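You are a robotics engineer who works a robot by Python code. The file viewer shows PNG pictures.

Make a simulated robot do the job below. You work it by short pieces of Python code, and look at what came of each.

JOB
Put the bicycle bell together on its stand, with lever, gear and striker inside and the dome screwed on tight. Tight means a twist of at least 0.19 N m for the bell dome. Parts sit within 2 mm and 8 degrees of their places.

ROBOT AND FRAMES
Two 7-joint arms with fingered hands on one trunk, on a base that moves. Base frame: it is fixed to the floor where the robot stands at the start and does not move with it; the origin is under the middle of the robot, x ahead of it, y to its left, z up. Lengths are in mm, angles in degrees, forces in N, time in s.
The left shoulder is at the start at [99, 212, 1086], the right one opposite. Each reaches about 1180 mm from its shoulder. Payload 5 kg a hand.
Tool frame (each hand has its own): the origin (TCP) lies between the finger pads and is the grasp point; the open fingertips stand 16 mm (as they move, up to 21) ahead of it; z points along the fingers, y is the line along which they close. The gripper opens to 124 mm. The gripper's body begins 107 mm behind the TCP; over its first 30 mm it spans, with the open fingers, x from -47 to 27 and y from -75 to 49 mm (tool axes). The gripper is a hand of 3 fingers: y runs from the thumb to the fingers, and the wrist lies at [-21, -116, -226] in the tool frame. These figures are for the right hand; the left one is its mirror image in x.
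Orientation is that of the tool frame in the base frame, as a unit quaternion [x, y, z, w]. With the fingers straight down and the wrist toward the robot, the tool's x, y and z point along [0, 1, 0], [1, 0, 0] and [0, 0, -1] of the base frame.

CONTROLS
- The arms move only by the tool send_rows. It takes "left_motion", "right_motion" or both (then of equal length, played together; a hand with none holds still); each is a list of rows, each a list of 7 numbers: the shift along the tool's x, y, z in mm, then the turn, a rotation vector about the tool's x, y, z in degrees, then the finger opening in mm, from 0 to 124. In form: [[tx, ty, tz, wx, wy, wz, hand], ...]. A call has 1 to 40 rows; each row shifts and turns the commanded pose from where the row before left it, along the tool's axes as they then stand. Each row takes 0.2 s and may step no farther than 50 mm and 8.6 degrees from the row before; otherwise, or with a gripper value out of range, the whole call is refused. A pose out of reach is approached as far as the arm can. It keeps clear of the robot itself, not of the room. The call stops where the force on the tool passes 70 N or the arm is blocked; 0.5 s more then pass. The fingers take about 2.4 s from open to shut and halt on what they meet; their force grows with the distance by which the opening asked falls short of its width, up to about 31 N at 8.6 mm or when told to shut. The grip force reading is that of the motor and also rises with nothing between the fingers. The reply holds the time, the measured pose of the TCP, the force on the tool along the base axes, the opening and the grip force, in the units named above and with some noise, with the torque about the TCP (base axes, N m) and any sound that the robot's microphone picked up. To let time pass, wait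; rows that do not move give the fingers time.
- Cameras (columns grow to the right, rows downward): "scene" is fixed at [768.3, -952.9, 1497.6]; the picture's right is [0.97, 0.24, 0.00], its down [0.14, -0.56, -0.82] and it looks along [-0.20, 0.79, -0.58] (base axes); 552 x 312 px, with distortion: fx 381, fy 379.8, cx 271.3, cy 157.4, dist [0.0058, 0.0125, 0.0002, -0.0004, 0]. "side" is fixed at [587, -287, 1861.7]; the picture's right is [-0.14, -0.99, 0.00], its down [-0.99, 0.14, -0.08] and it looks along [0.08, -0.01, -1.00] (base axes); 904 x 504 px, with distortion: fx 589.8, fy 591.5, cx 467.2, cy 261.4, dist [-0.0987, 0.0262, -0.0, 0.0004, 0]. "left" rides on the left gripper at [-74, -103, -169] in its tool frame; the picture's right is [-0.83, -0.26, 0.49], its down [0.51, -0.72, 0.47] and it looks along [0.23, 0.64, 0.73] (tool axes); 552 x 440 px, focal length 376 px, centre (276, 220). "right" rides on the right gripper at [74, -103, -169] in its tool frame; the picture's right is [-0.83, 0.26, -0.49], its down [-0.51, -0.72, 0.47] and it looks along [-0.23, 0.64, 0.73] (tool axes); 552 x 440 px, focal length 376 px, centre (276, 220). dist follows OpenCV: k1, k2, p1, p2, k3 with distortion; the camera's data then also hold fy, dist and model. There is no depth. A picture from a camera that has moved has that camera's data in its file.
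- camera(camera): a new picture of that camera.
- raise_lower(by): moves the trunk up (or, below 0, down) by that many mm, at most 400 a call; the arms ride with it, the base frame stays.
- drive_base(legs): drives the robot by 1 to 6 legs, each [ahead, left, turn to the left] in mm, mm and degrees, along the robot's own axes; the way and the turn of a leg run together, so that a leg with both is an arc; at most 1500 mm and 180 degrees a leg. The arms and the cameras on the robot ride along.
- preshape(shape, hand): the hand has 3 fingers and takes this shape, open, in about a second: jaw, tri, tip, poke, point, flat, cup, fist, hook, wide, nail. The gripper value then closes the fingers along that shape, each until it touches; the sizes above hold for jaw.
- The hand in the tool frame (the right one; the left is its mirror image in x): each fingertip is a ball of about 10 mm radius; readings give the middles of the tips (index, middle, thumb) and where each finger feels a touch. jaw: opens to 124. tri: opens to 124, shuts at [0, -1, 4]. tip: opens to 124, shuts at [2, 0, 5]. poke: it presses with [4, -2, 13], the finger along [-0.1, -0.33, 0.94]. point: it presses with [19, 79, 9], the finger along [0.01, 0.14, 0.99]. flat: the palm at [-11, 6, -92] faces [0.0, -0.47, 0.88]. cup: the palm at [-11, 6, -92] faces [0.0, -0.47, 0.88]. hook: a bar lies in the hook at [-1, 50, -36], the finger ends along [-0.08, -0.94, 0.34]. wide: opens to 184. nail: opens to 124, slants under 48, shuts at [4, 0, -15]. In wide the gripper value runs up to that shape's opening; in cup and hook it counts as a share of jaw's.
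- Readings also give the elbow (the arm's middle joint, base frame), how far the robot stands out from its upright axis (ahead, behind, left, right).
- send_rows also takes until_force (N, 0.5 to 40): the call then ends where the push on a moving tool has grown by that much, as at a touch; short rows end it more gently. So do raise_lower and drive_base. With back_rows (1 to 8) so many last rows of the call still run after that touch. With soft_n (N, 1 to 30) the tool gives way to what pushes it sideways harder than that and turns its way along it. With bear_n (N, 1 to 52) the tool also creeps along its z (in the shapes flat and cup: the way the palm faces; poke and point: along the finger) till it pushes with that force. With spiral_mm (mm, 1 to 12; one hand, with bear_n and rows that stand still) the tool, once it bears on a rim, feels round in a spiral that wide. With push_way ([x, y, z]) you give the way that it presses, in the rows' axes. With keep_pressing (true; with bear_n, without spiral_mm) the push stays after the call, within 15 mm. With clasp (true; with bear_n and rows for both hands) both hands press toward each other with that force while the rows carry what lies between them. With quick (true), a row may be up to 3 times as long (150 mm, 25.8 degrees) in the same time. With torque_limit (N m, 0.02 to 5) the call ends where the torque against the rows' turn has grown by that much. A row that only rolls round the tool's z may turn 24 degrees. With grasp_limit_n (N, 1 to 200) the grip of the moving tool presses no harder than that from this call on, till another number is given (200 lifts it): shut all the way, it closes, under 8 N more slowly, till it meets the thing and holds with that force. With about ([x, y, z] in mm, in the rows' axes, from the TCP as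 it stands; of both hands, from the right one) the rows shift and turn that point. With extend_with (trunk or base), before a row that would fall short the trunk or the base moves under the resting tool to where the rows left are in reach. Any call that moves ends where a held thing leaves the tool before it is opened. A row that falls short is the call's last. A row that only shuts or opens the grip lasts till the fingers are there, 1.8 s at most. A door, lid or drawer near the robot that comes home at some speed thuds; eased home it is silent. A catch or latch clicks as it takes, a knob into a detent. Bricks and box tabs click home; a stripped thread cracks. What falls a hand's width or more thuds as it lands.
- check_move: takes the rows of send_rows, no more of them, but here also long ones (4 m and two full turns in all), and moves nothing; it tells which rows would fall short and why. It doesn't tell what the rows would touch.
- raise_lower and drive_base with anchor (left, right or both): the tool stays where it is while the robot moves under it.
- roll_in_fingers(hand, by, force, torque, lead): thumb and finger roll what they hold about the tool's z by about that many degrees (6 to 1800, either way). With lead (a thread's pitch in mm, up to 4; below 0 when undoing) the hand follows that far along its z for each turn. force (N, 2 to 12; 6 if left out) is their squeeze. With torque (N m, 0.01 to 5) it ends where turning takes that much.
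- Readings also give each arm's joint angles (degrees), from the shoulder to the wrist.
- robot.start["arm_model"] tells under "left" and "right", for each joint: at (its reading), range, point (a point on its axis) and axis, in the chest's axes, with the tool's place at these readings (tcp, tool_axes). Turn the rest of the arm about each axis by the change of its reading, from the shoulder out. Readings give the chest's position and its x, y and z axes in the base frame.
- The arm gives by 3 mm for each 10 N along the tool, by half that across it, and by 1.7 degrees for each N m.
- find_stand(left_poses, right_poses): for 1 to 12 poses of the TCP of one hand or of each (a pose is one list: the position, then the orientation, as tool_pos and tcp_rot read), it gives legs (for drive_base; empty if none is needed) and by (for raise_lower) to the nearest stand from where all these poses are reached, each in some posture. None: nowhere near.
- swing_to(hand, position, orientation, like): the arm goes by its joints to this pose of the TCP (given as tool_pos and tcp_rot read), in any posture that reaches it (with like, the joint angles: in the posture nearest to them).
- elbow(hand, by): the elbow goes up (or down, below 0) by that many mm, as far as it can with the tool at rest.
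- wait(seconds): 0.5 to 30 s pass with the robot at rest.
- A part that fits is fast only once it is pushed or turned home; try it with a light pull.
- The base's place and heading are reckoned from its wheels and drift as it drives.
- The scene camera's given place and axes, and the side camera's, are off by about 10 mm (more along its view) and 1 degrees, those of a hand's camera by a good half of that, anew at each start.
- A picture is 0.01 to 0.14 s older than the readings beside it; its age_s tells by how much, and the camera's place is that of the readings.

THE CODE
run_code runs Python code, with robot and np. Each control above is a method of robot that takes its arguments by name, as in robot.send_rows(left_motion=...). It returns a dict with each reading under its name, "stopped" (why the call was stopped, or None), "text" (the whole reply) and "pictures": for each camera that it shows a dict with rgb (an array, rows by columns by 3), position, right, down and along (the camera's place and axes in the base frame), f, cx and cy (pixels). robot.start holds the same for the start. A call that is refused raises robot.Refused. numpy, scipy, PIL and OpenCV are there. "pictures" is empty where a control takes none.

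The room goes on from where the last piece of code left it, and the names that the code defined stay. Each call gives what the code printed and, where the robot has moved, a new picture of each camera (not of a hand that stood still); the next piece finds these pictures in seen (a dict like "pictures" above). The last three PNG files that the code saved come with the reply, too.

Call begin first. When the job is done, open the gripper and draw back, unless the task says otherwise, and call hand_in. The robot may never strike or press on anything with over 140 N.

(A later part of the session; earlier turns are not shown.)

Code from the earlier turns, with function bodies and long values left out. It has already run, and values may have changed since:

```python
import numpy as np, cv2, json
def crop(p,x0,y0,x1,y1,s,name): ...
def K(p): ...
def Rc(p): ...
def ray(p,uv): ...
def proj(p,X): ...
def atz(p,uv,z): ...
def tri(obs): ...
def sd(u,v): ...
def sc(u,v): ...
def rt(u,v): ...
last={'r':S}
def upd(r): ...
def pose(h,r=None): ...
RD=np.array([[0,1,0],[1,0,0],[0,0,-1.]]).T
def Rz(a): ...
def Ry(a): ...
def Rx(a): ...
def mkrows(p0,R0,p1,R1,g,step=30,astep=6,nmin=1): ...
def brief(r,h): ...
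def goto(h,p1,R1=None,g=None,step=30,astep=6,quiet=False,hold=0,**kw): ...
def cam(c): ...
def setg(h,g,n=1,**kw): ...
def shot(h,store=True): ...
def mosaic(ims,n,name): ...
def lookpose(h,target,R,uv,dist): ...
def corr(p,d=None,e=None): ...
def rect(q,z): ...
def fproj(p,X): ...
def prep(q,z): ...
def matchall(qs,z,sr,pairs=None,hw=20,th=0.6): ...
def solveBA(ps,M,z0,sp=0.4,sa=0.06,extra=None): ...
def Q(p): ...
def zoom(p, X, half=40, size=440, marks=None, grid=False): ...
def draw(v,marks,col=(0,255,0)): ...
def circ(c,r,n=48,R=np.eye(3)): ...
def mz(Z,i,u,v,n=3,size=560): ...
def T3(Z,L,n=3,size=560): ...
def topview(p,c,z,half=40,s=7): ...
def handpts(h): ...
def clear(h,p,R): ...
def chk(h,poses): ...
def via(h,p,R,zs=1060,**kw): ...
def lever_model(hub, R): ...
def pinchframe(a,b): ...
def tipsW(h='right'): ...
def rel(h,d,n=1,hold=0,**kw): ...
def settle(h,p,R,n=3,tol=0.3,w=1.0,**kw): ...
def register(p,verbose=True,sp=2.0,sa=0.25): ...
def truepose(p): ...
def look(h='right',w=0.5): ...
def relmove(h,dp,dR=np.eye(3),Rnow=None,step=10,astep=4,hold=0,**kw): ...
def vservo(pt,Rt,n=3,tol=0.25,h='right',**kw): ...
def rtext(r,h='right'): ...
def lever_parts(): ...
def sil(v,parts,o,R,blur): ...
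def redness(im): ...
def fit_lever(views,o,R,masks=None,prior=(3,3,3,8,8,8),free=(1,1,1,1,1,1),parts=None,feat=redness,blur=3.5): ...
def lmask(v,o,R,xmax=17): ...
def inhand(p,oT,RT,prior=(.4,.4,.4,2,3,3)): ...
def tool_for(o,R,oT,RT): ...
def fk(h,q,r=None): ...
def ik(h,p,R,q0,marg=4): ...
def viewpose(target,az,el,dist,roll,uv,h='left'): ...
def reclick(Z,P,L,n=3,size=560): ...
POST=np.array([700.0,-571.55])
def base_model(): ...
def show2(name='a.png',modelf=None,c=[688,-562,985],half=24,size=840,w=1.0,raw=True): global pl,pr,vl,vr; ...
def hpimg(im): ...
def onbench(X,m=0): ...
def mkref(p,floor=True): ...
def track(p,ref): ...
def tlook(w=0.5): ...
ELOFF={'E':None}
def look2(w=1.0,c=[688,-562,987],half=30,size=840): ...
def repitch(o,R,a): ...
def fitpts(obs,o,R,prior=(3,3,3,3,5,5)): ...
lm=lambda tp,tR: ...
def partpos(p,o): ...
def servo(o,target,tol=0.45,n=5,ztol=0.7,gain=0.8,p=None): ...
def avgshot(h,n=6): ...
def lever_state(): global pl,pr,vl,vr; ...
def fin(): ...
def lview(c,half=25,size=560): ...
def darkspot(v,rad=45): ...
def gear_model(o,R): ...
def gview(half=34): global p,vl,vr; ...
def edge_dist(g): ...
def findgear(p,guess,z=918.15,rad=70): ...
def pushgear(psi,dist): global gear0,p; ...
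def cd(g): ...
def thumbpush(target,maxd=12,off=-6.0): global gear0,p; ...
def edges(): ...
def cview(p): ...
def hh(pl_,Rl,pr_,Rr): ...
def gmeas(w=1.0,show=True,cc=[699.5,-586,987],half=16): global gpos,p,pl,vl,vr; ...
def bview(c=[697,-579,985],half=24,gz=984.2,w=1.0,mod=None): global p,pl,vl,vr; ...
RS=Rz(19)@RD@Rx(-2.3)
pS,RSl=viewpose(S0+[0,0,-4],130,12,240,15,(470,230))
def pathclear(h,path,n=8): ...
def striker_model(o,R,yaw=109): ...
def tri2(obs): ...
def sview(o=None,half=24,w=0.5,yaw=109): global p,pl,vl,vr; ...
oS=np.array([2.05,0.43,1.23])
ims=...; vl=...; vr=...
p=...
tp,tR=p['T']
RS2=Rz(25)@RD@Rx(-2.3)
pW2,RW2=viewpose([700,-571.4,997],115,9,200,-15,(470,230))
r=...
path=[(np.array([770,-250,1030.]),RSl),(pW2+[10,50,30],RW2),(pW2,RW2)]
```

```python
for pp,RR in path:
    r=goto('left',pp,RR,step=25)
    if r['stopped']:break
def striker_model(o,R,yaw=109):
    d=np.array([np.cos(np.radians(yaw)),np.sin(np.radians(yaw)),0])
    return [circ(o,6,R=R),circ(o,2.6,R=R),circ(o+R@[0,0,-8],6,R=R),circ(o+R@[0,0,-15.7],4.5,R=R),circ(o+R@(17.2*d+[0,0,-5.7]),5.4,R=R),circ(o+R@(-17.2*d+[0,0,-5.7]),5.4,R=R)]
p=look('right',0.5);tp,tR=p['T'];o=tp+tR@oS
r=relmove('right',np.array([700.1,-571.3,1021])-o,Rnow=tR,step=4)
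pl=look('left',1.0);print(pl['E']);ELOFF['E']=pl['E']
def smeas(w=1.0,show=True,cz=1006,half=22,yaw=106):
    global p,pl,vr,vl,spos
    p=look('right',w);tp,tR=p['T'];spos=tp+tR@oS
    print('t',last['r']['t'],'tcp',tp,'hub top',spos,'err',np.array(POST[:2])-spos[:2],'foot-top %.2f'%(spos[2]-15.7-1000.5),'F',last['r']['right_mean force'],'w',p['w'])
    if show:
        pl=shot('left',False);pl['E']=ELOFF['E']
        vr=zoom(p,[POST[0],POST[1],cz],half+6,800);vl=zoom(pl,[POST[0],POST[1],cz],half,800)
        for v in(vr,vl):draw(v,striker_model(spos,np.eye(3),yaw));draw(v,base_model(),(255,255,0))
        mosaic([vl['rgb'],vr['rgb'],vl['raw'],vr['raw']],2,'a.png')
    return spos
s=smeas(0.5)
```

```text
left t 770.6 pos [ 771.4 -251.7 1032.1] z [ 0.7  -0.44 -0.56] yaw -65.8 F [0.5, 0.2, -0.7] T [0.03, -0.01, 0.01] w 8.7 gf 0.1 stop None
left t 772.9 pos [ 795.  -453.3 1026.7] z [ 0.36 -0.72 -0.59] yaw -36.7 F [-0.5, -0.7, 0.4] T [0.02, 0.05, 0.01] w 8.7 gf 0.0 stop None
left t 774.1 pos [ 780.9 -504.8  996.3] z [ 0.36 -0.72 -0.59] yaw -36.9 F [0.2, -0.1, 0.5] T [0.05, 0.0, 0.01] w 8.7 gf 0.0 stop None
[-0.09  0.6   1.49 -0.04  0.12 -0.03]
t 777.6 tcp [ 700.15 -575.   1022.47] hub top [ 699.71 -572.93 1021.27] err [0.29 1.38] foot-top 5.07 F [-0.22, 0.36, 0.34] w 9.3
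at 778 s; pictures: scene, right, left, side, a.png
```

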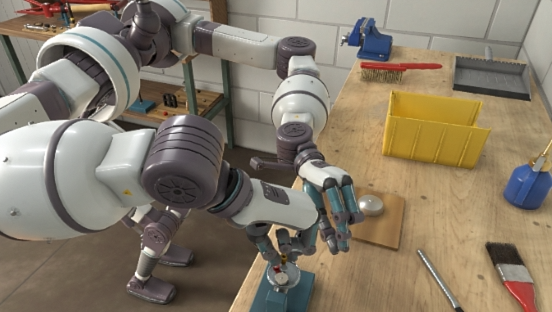

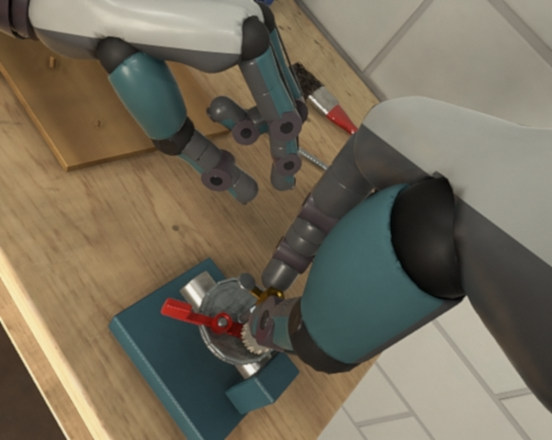

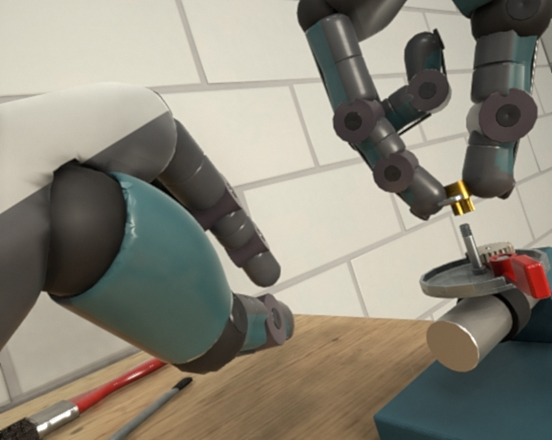

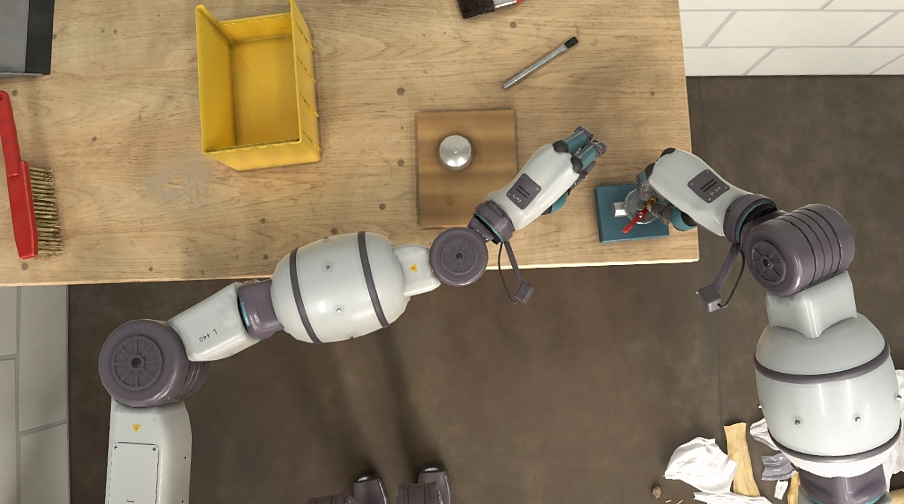

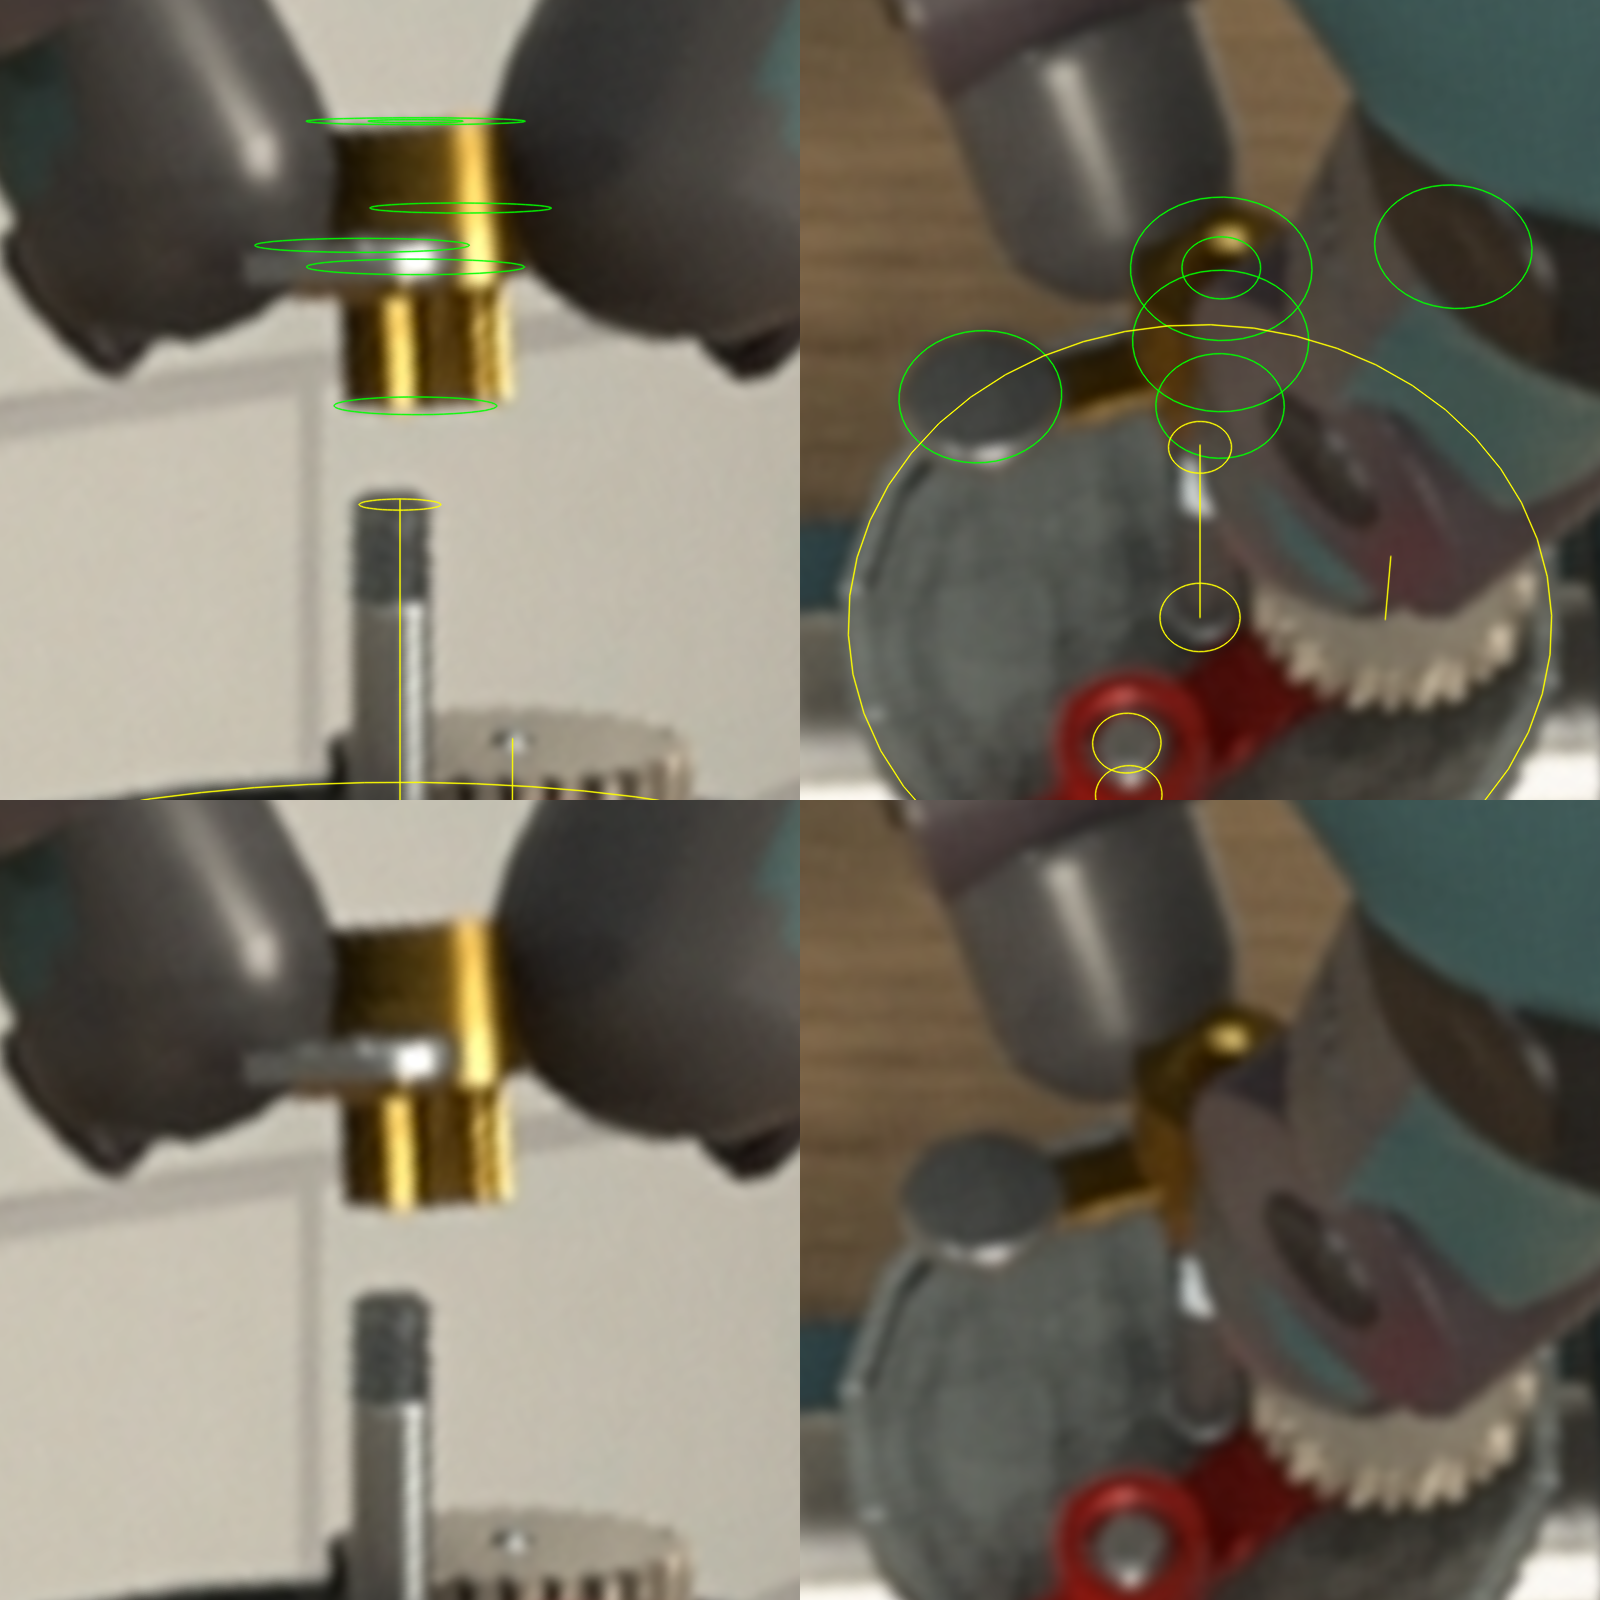

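```python
TS=np.array([POST[0]+1.3,POST[1]-0.05,1017.2])
for i in range(7):
    d=TS-s
    if np.linalg.norm(d[:2])<0.42 and d[2]>-0.7: break
    m=d*(0.7 if np.linalg.norm(d)<1.6 else 0.95)
    if d[2]>-0.3:m[2]=0
    r=relmove('right',m,Rnow=p['T'][1],step=1)
    if r['stopped']:print(r['stopped']);break
    s=smeas(1.0,False)
s=smeas(0.5,cz=1003,half=16)
```

```text
t 780.4 tcp [ 702.75 -573.28 1019.09] hub top [ 702.31 -571.22 1017.89] err [-2.31 -0.33] foot-top 1.69 F [-0.31, -0.27, -0.11] w 9.3
t 781.9 tcp [ 701.53 -573.49 1018.77] hub top [ 701.08 -571.43 1017.57] err [-1.08 -0.12] foot-top 1.37 F [-0.11, 0.01, -0.34] w 9.3
t 782.4 tcp [ 701.53 -573.48 1018.86] hub top [ 701.09 -571.42 1017.66] err [-1.09 -0.13] foot-top 1.46 F [-0.13, -0.1, -0.1] w 9.3
at 783 s; pictures: scene, right, side, a.png
```

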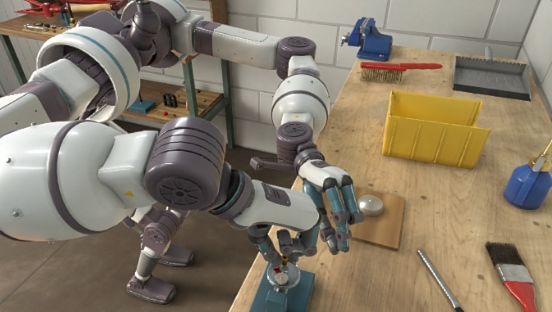

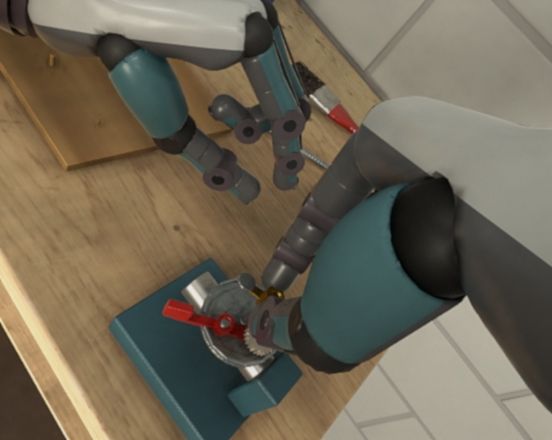

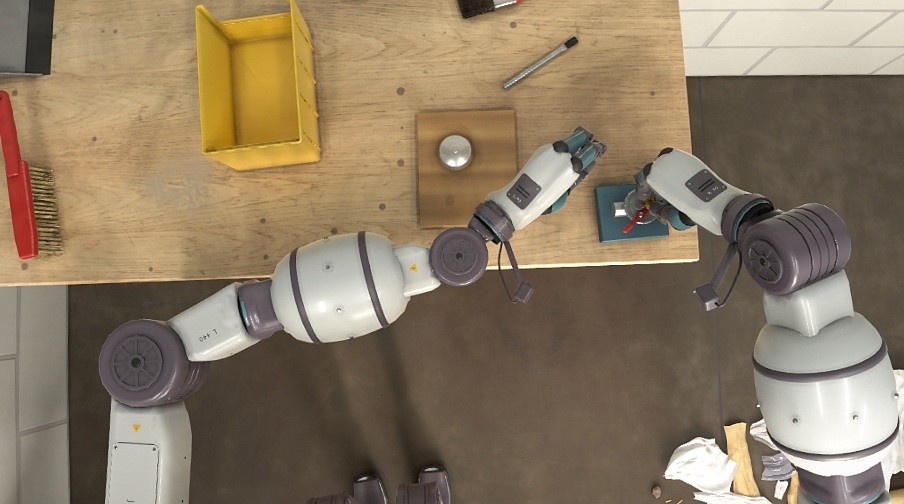

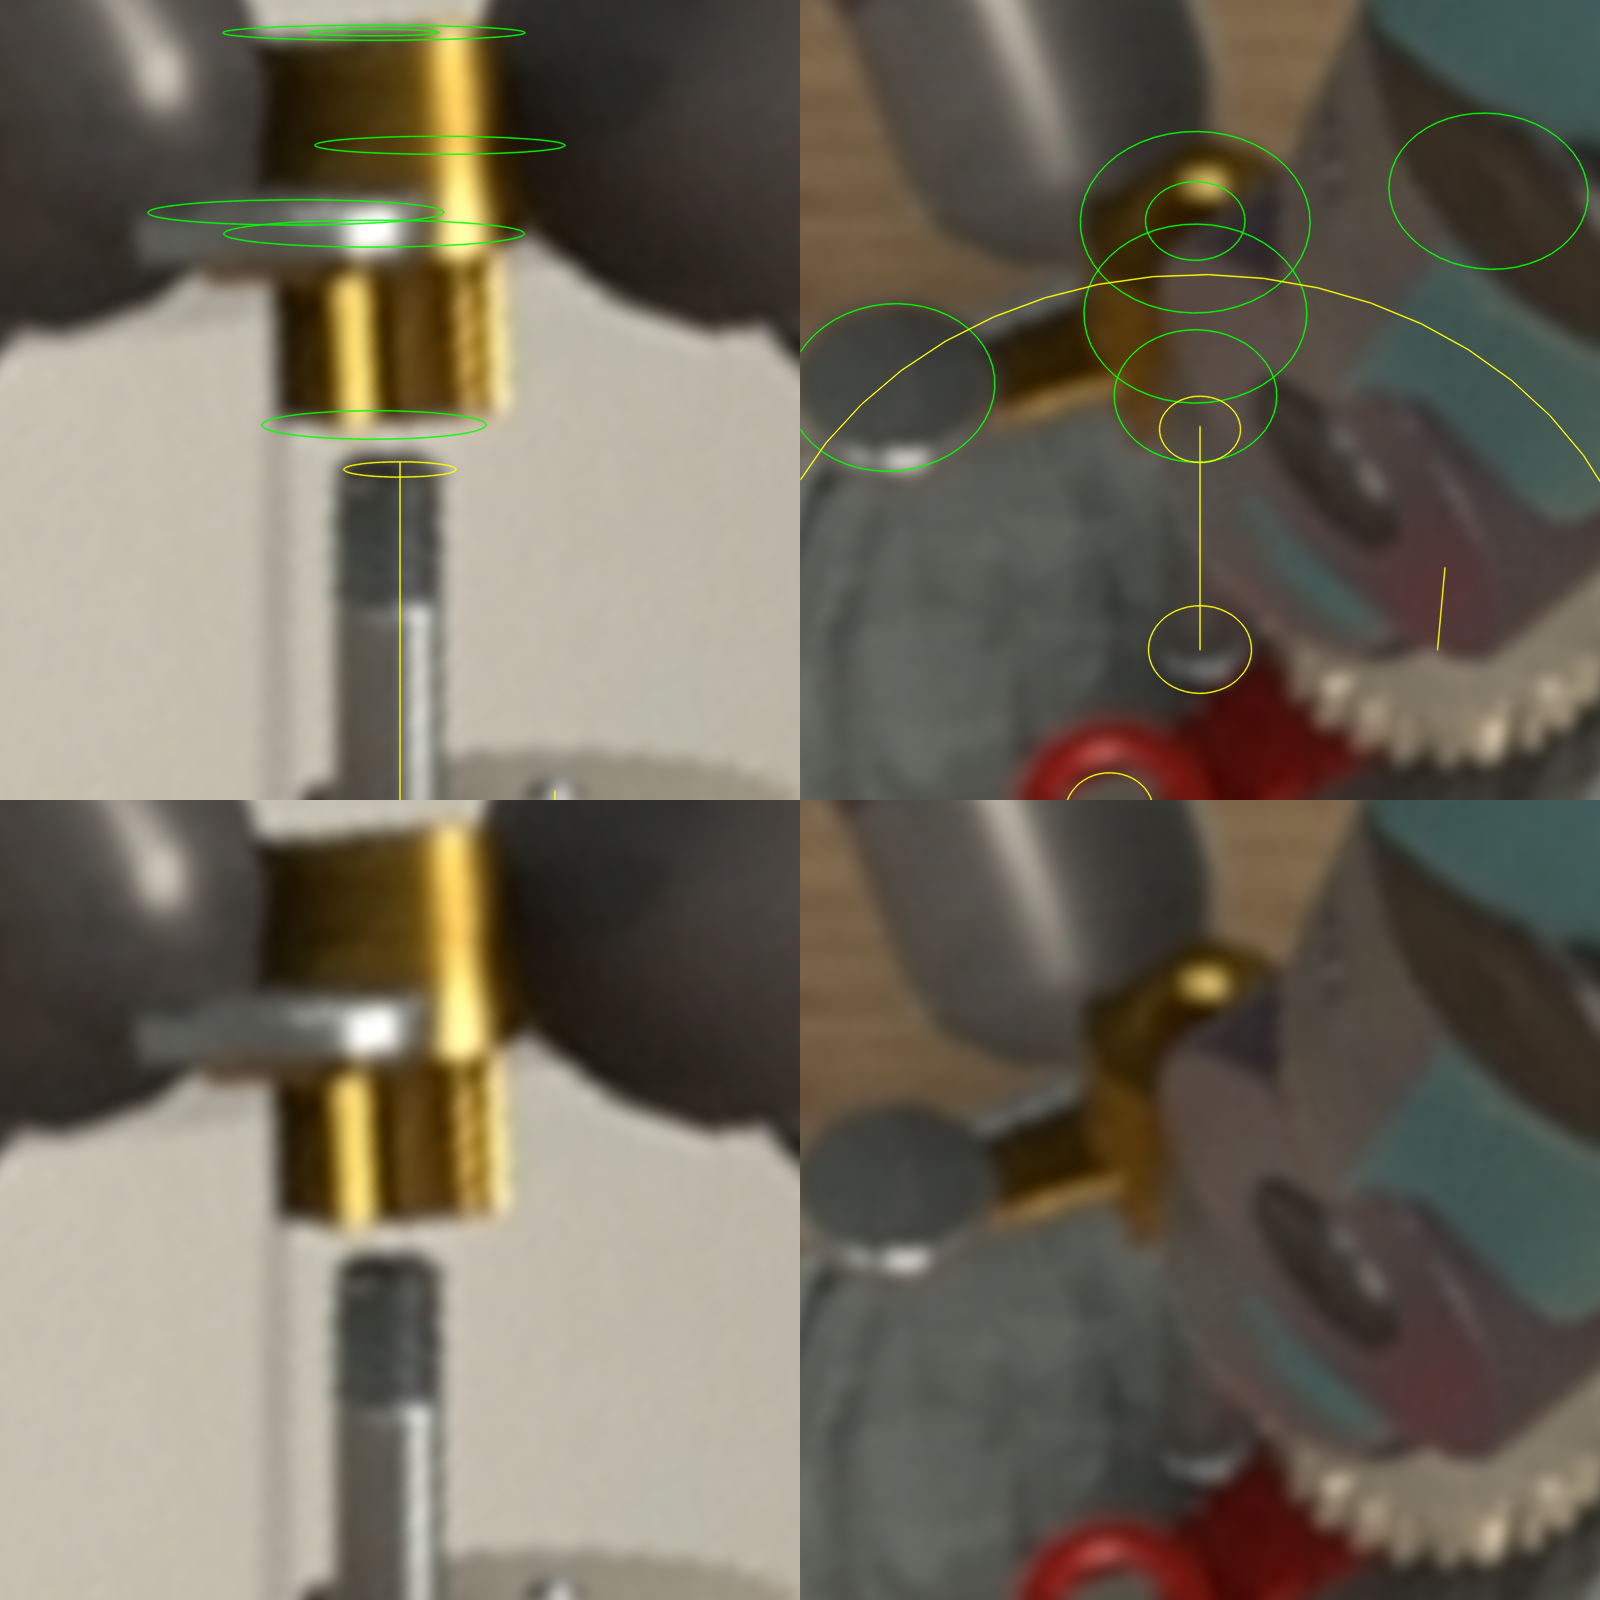

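```python
for i in range(3):
    e=np.array([*(TS[:2]-s[:2])*0.6,-1.2])
    r=relmove('right',e,Rnow=p['T'][1],step=0.6)
    s=smeas(1.0,False); F=last['r']['right_mean force']
    if r['stopped'] or F[2]>1.0: print(r['stopped']);break
s=smeas(0.5,cz=1002,half=16)
```

```text
t 784.6 tcp [ 701.71 -574.44 1017.84] hub top [ 701.27 -572.38 1016.64] err [-1.27  0.83] foot-top 0.44 F [0.04, 0.06, -0.14] w 9.3
t 786.3 tcp [ 701.46 -573.62 1017.94] hub top [ 701.02 -571.55 1016.74] err [-1.02  0.  ] foot-top 0.54 F [-0.17, 0.45, -0.27] w 9.3
t 788.2 tcp [ 702.38 -573.34 1015.32] hub top [ 701.94 -571.27 1014.11] err [-1.94 -0.28] foot-top -2.09 F [-0.35, -0.11, 0.18] w 9.3
t 788.7 tcp [ 702.38 -573.34 1015.22] hub top [ 701.94 -571.27 1014.02] err [-1.94 -0.28] foot-top -2.18 F [-0.38, -0.18, 0.32] w 9.3
at 789 s; pictures: scene, right, side, a.png
```

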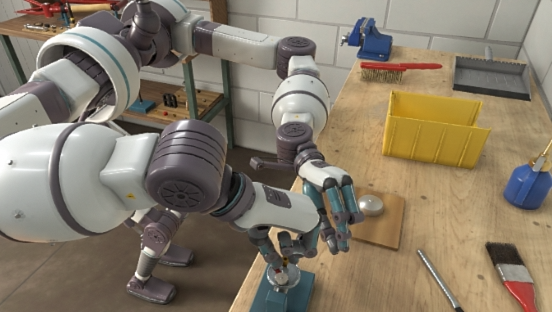

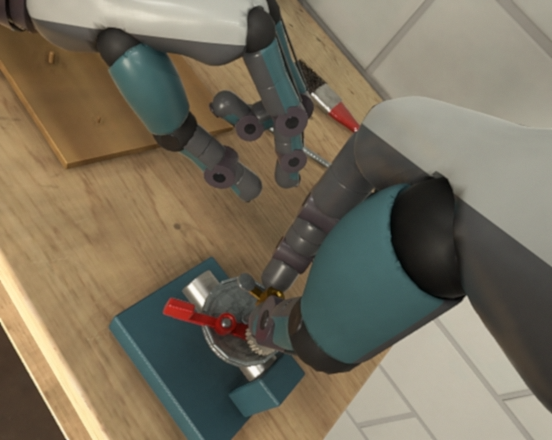

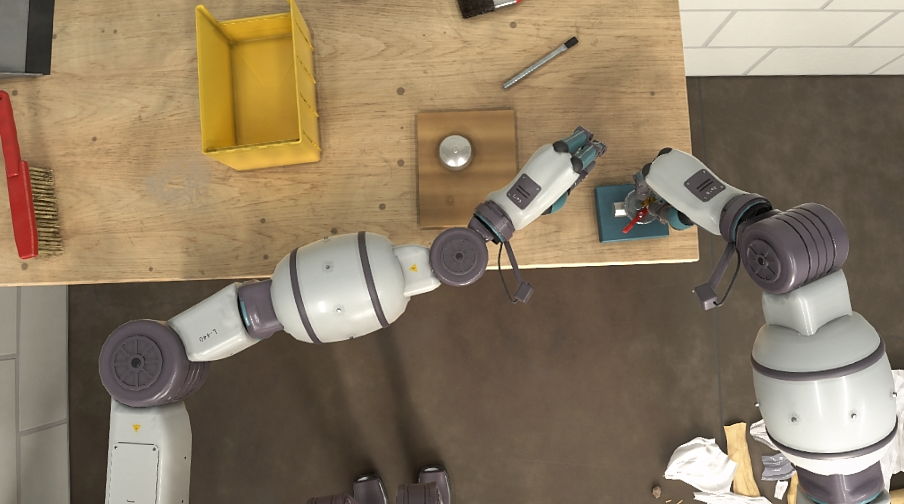

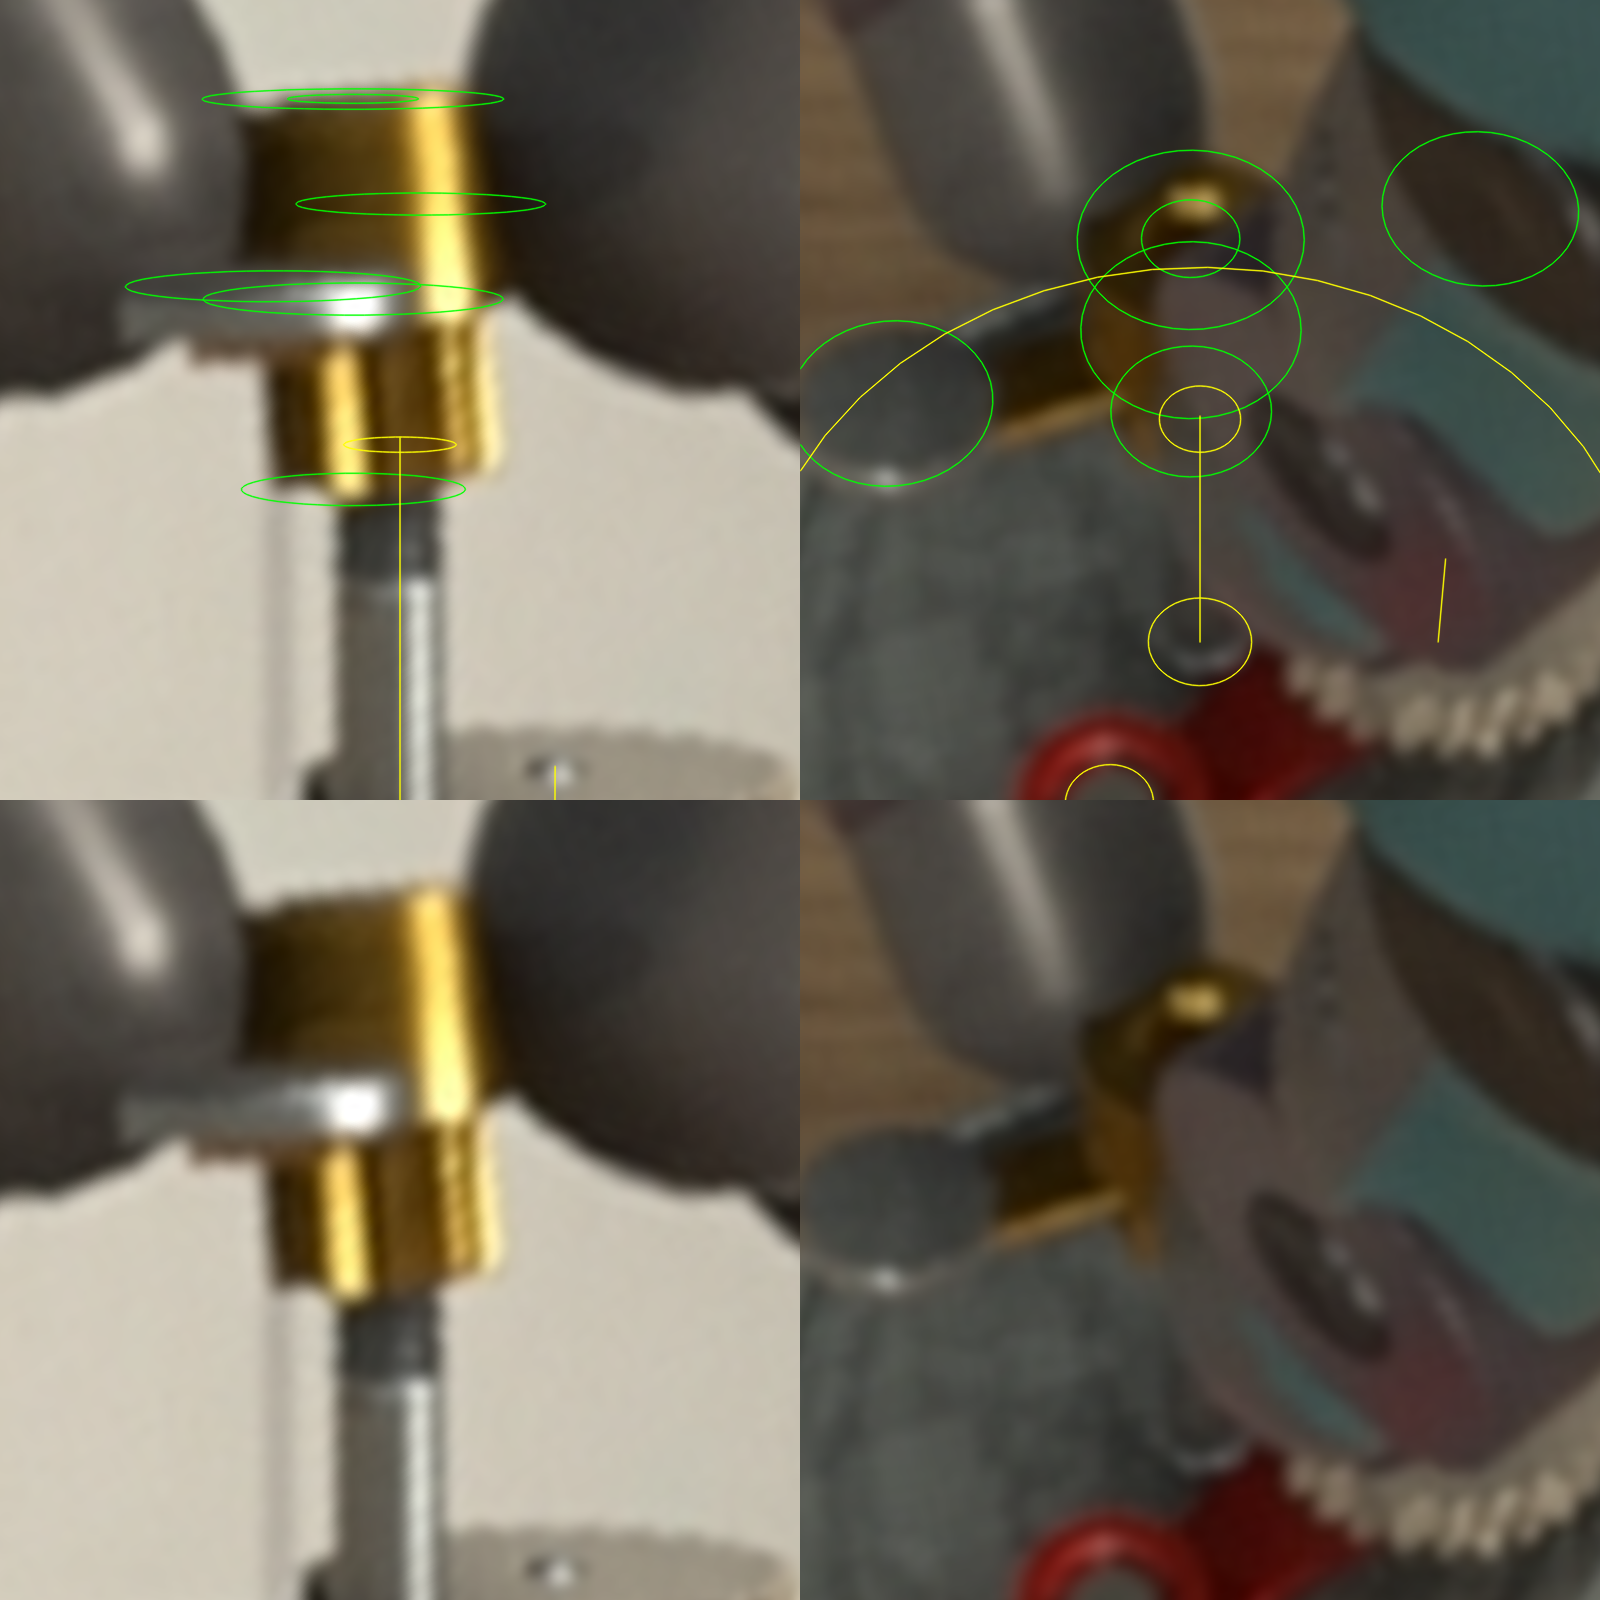

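```python
TS2=np.array([POST[0]+0.5,POST[1]+0.1])
for i in range(9):
    if s[2]<998.6:break
    e=np.array([*(TS2-s[:2])*0.7,-1.5 if i==0 else -min(2.5,s[2]-998.2)])
    r=relmove('right',e,Rnow=p['T'][1],step=0.8)
    s=smeas(1.0,False); F=last['r']['right_mean force']
    if r['stopped'] or F[2]>1.3 or np.hypot(F[0],F[1])>2.5: print(r['stopped']);break
s=smeas(0.5,cz=988,half=24)
```

```text
t 791.1 tcp [ 701.06 -573.54 1014.19] hub top [ 700.62 -571.47 1012.99] err [-0.62 -0.08] foot-top -3.21 F [0.42, 0.12, 0.02] w 9.3
t 793.1 tcp [ 700.61 -573.64 1010.54] hub top [ 700.18 -571.58 1009.34] err [-0.18  0.03] foot-top -6.86 F [0.76, 0.35, -0.3] w 9.3
t 795.3 tcp [ 701.48 -574.05 1008.48] hub top [ 701.04 -571.99 1007.27] err [-1.04  0.44] foot-top -8.93 F [-0.05, 0.09, -0.16] w 9.3
t 797.4 tcp [ 701.26 -573.17 1006.31] hub top [ 700.82 -571.1  1005.1 ] err [-0.82 -0.45] foot-top -11.10 F [-0.56, -0.03, 0.23] w 9.3
t 799.6 tcp [ 700.44 -574.03 1004.07] hub top [ 700.   -571.97 1002.86] err [0.   0.42] foot-top -13.34 F [1.13, 1.01, -0.17] w 9.6
t 801.8 tcp [ 700.65 -573.44 1001.71] hub top [ 700.21 -571.38 1000.5 ] err [-0.21 -0.17] foot-top -15.70 F [0.64, 0.54, 0.14] w 9.6
t 803.7 tcp [ 701.09 -573.55  998.97] hub top [ 700.64 -571.48  997.76] err [-0.64 -0.07] foot-top -18.44 F [0.1, -0.12, -0.16] w 9.3
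t 804.2 tcp [ 701.1  -573.49  998.87] hub top [ 700.66 -571.43  997.67] err [-0.66 -0.12] foot-top -18.53 F [0.15, -0.06, -0.24] w 9.3
at 805 s; pictures: scene, right, side, a.png
```

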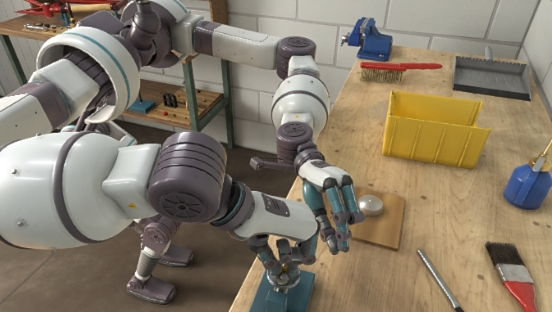

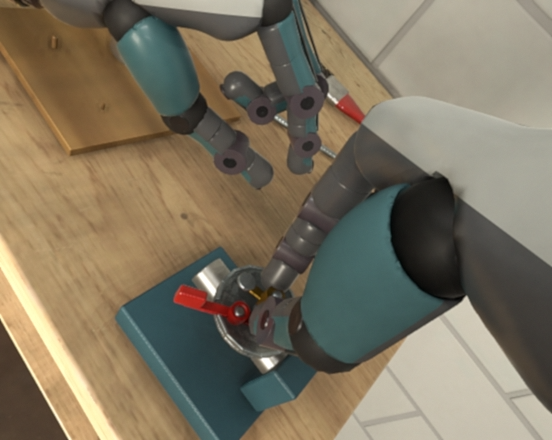

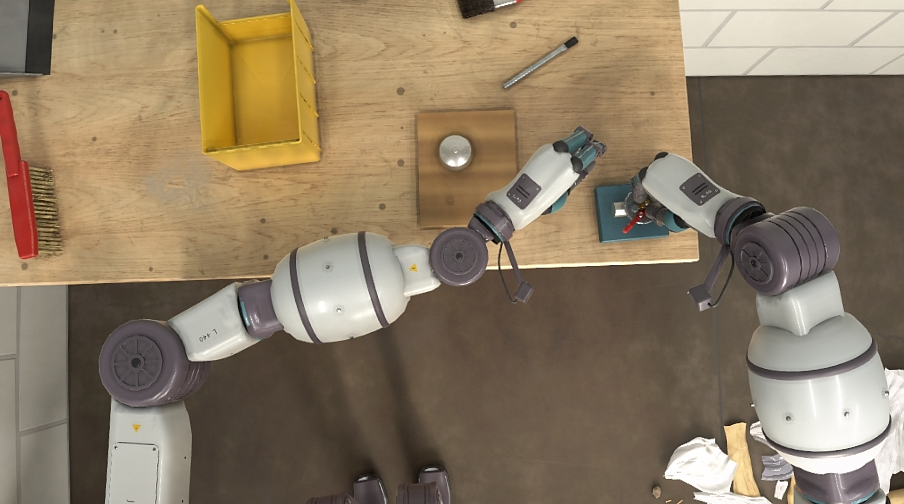

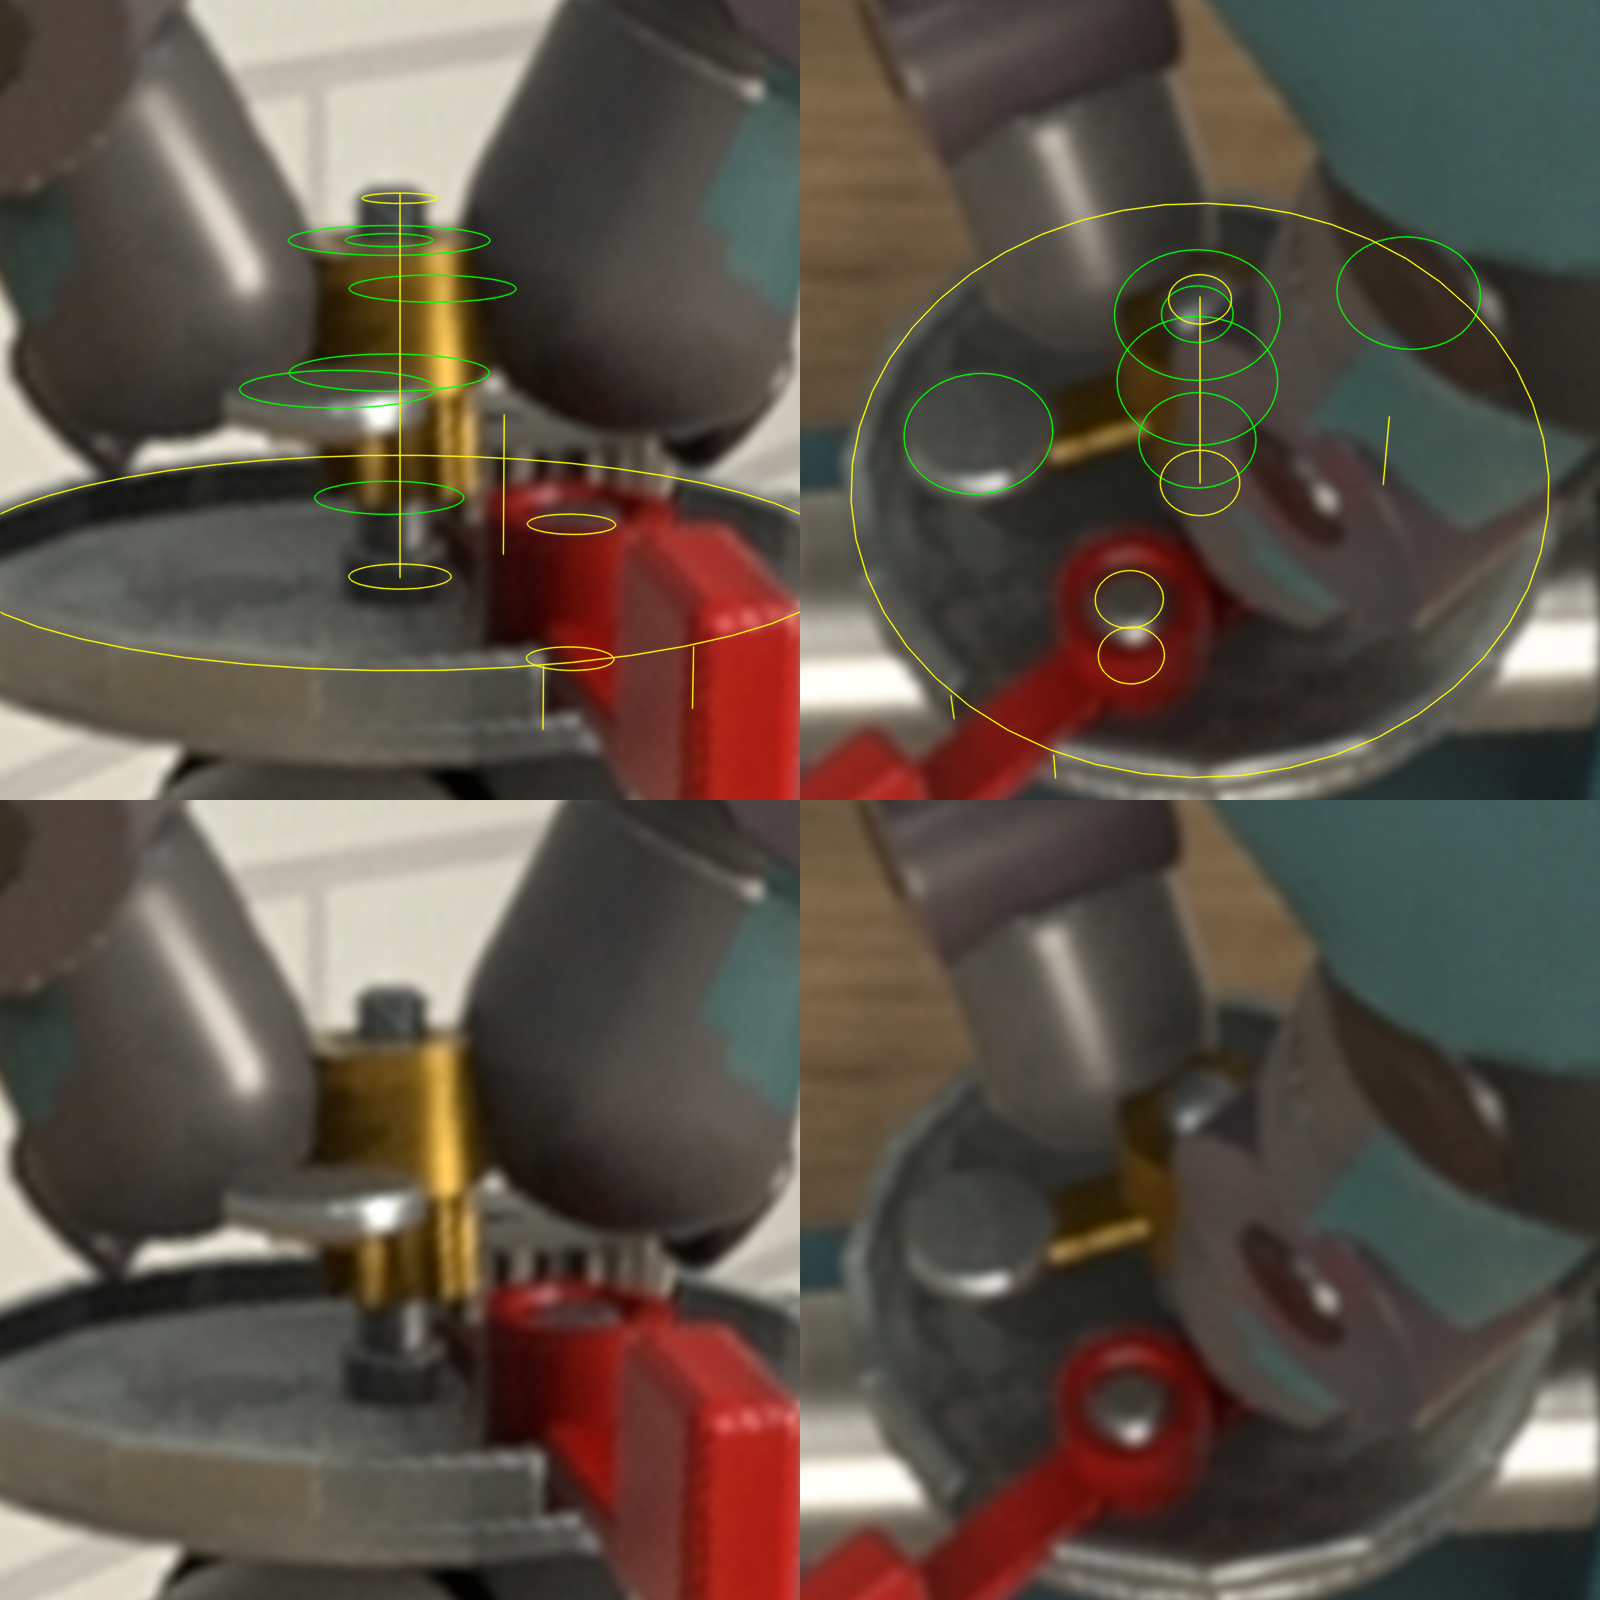

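```python
r=setg('right',22,4); print(rtext(r))
bview(c=[699,-573,986],half=26,mod=striker_model(np.array([POST[0]+0.3,POST[1]+.1,993.5]),np.eye(3),106))
```

```text
t: 806.8
right_tool_pos: [700.6, -573.2, 998.7]
right_tcp_rot: [0.537, 0.844, 0.016, 0.006]
right_wrist_force: [0.1, -0.4, 0.0]
right_mean force: [0.04, -0.01, -0.2]
right_wrist_torque: [0.01, 0.03, 0.01]
right_grip_width: 22.1
right_grip_force: 0.0
right_shape: tip
right_fingertips: [[1.9, 21.0, 5.0], [-12.5, -3.9, -56.8], [0.6, -22.8, 3.5]]
right_joint angles: [-5.8, 95.9, 53.4, 94.9, 106.3, -63.5, -16.6]
right_elbow: [164.9, -684.4, 1128.6]
right joints allow a turn about the tool's z of: [200.0, -150.0]
None
[ 701.1  -573.45  998.89] [-0.17, 0.15, 0.22]
at 808 s; pictures: scene, right, side, a.png
```

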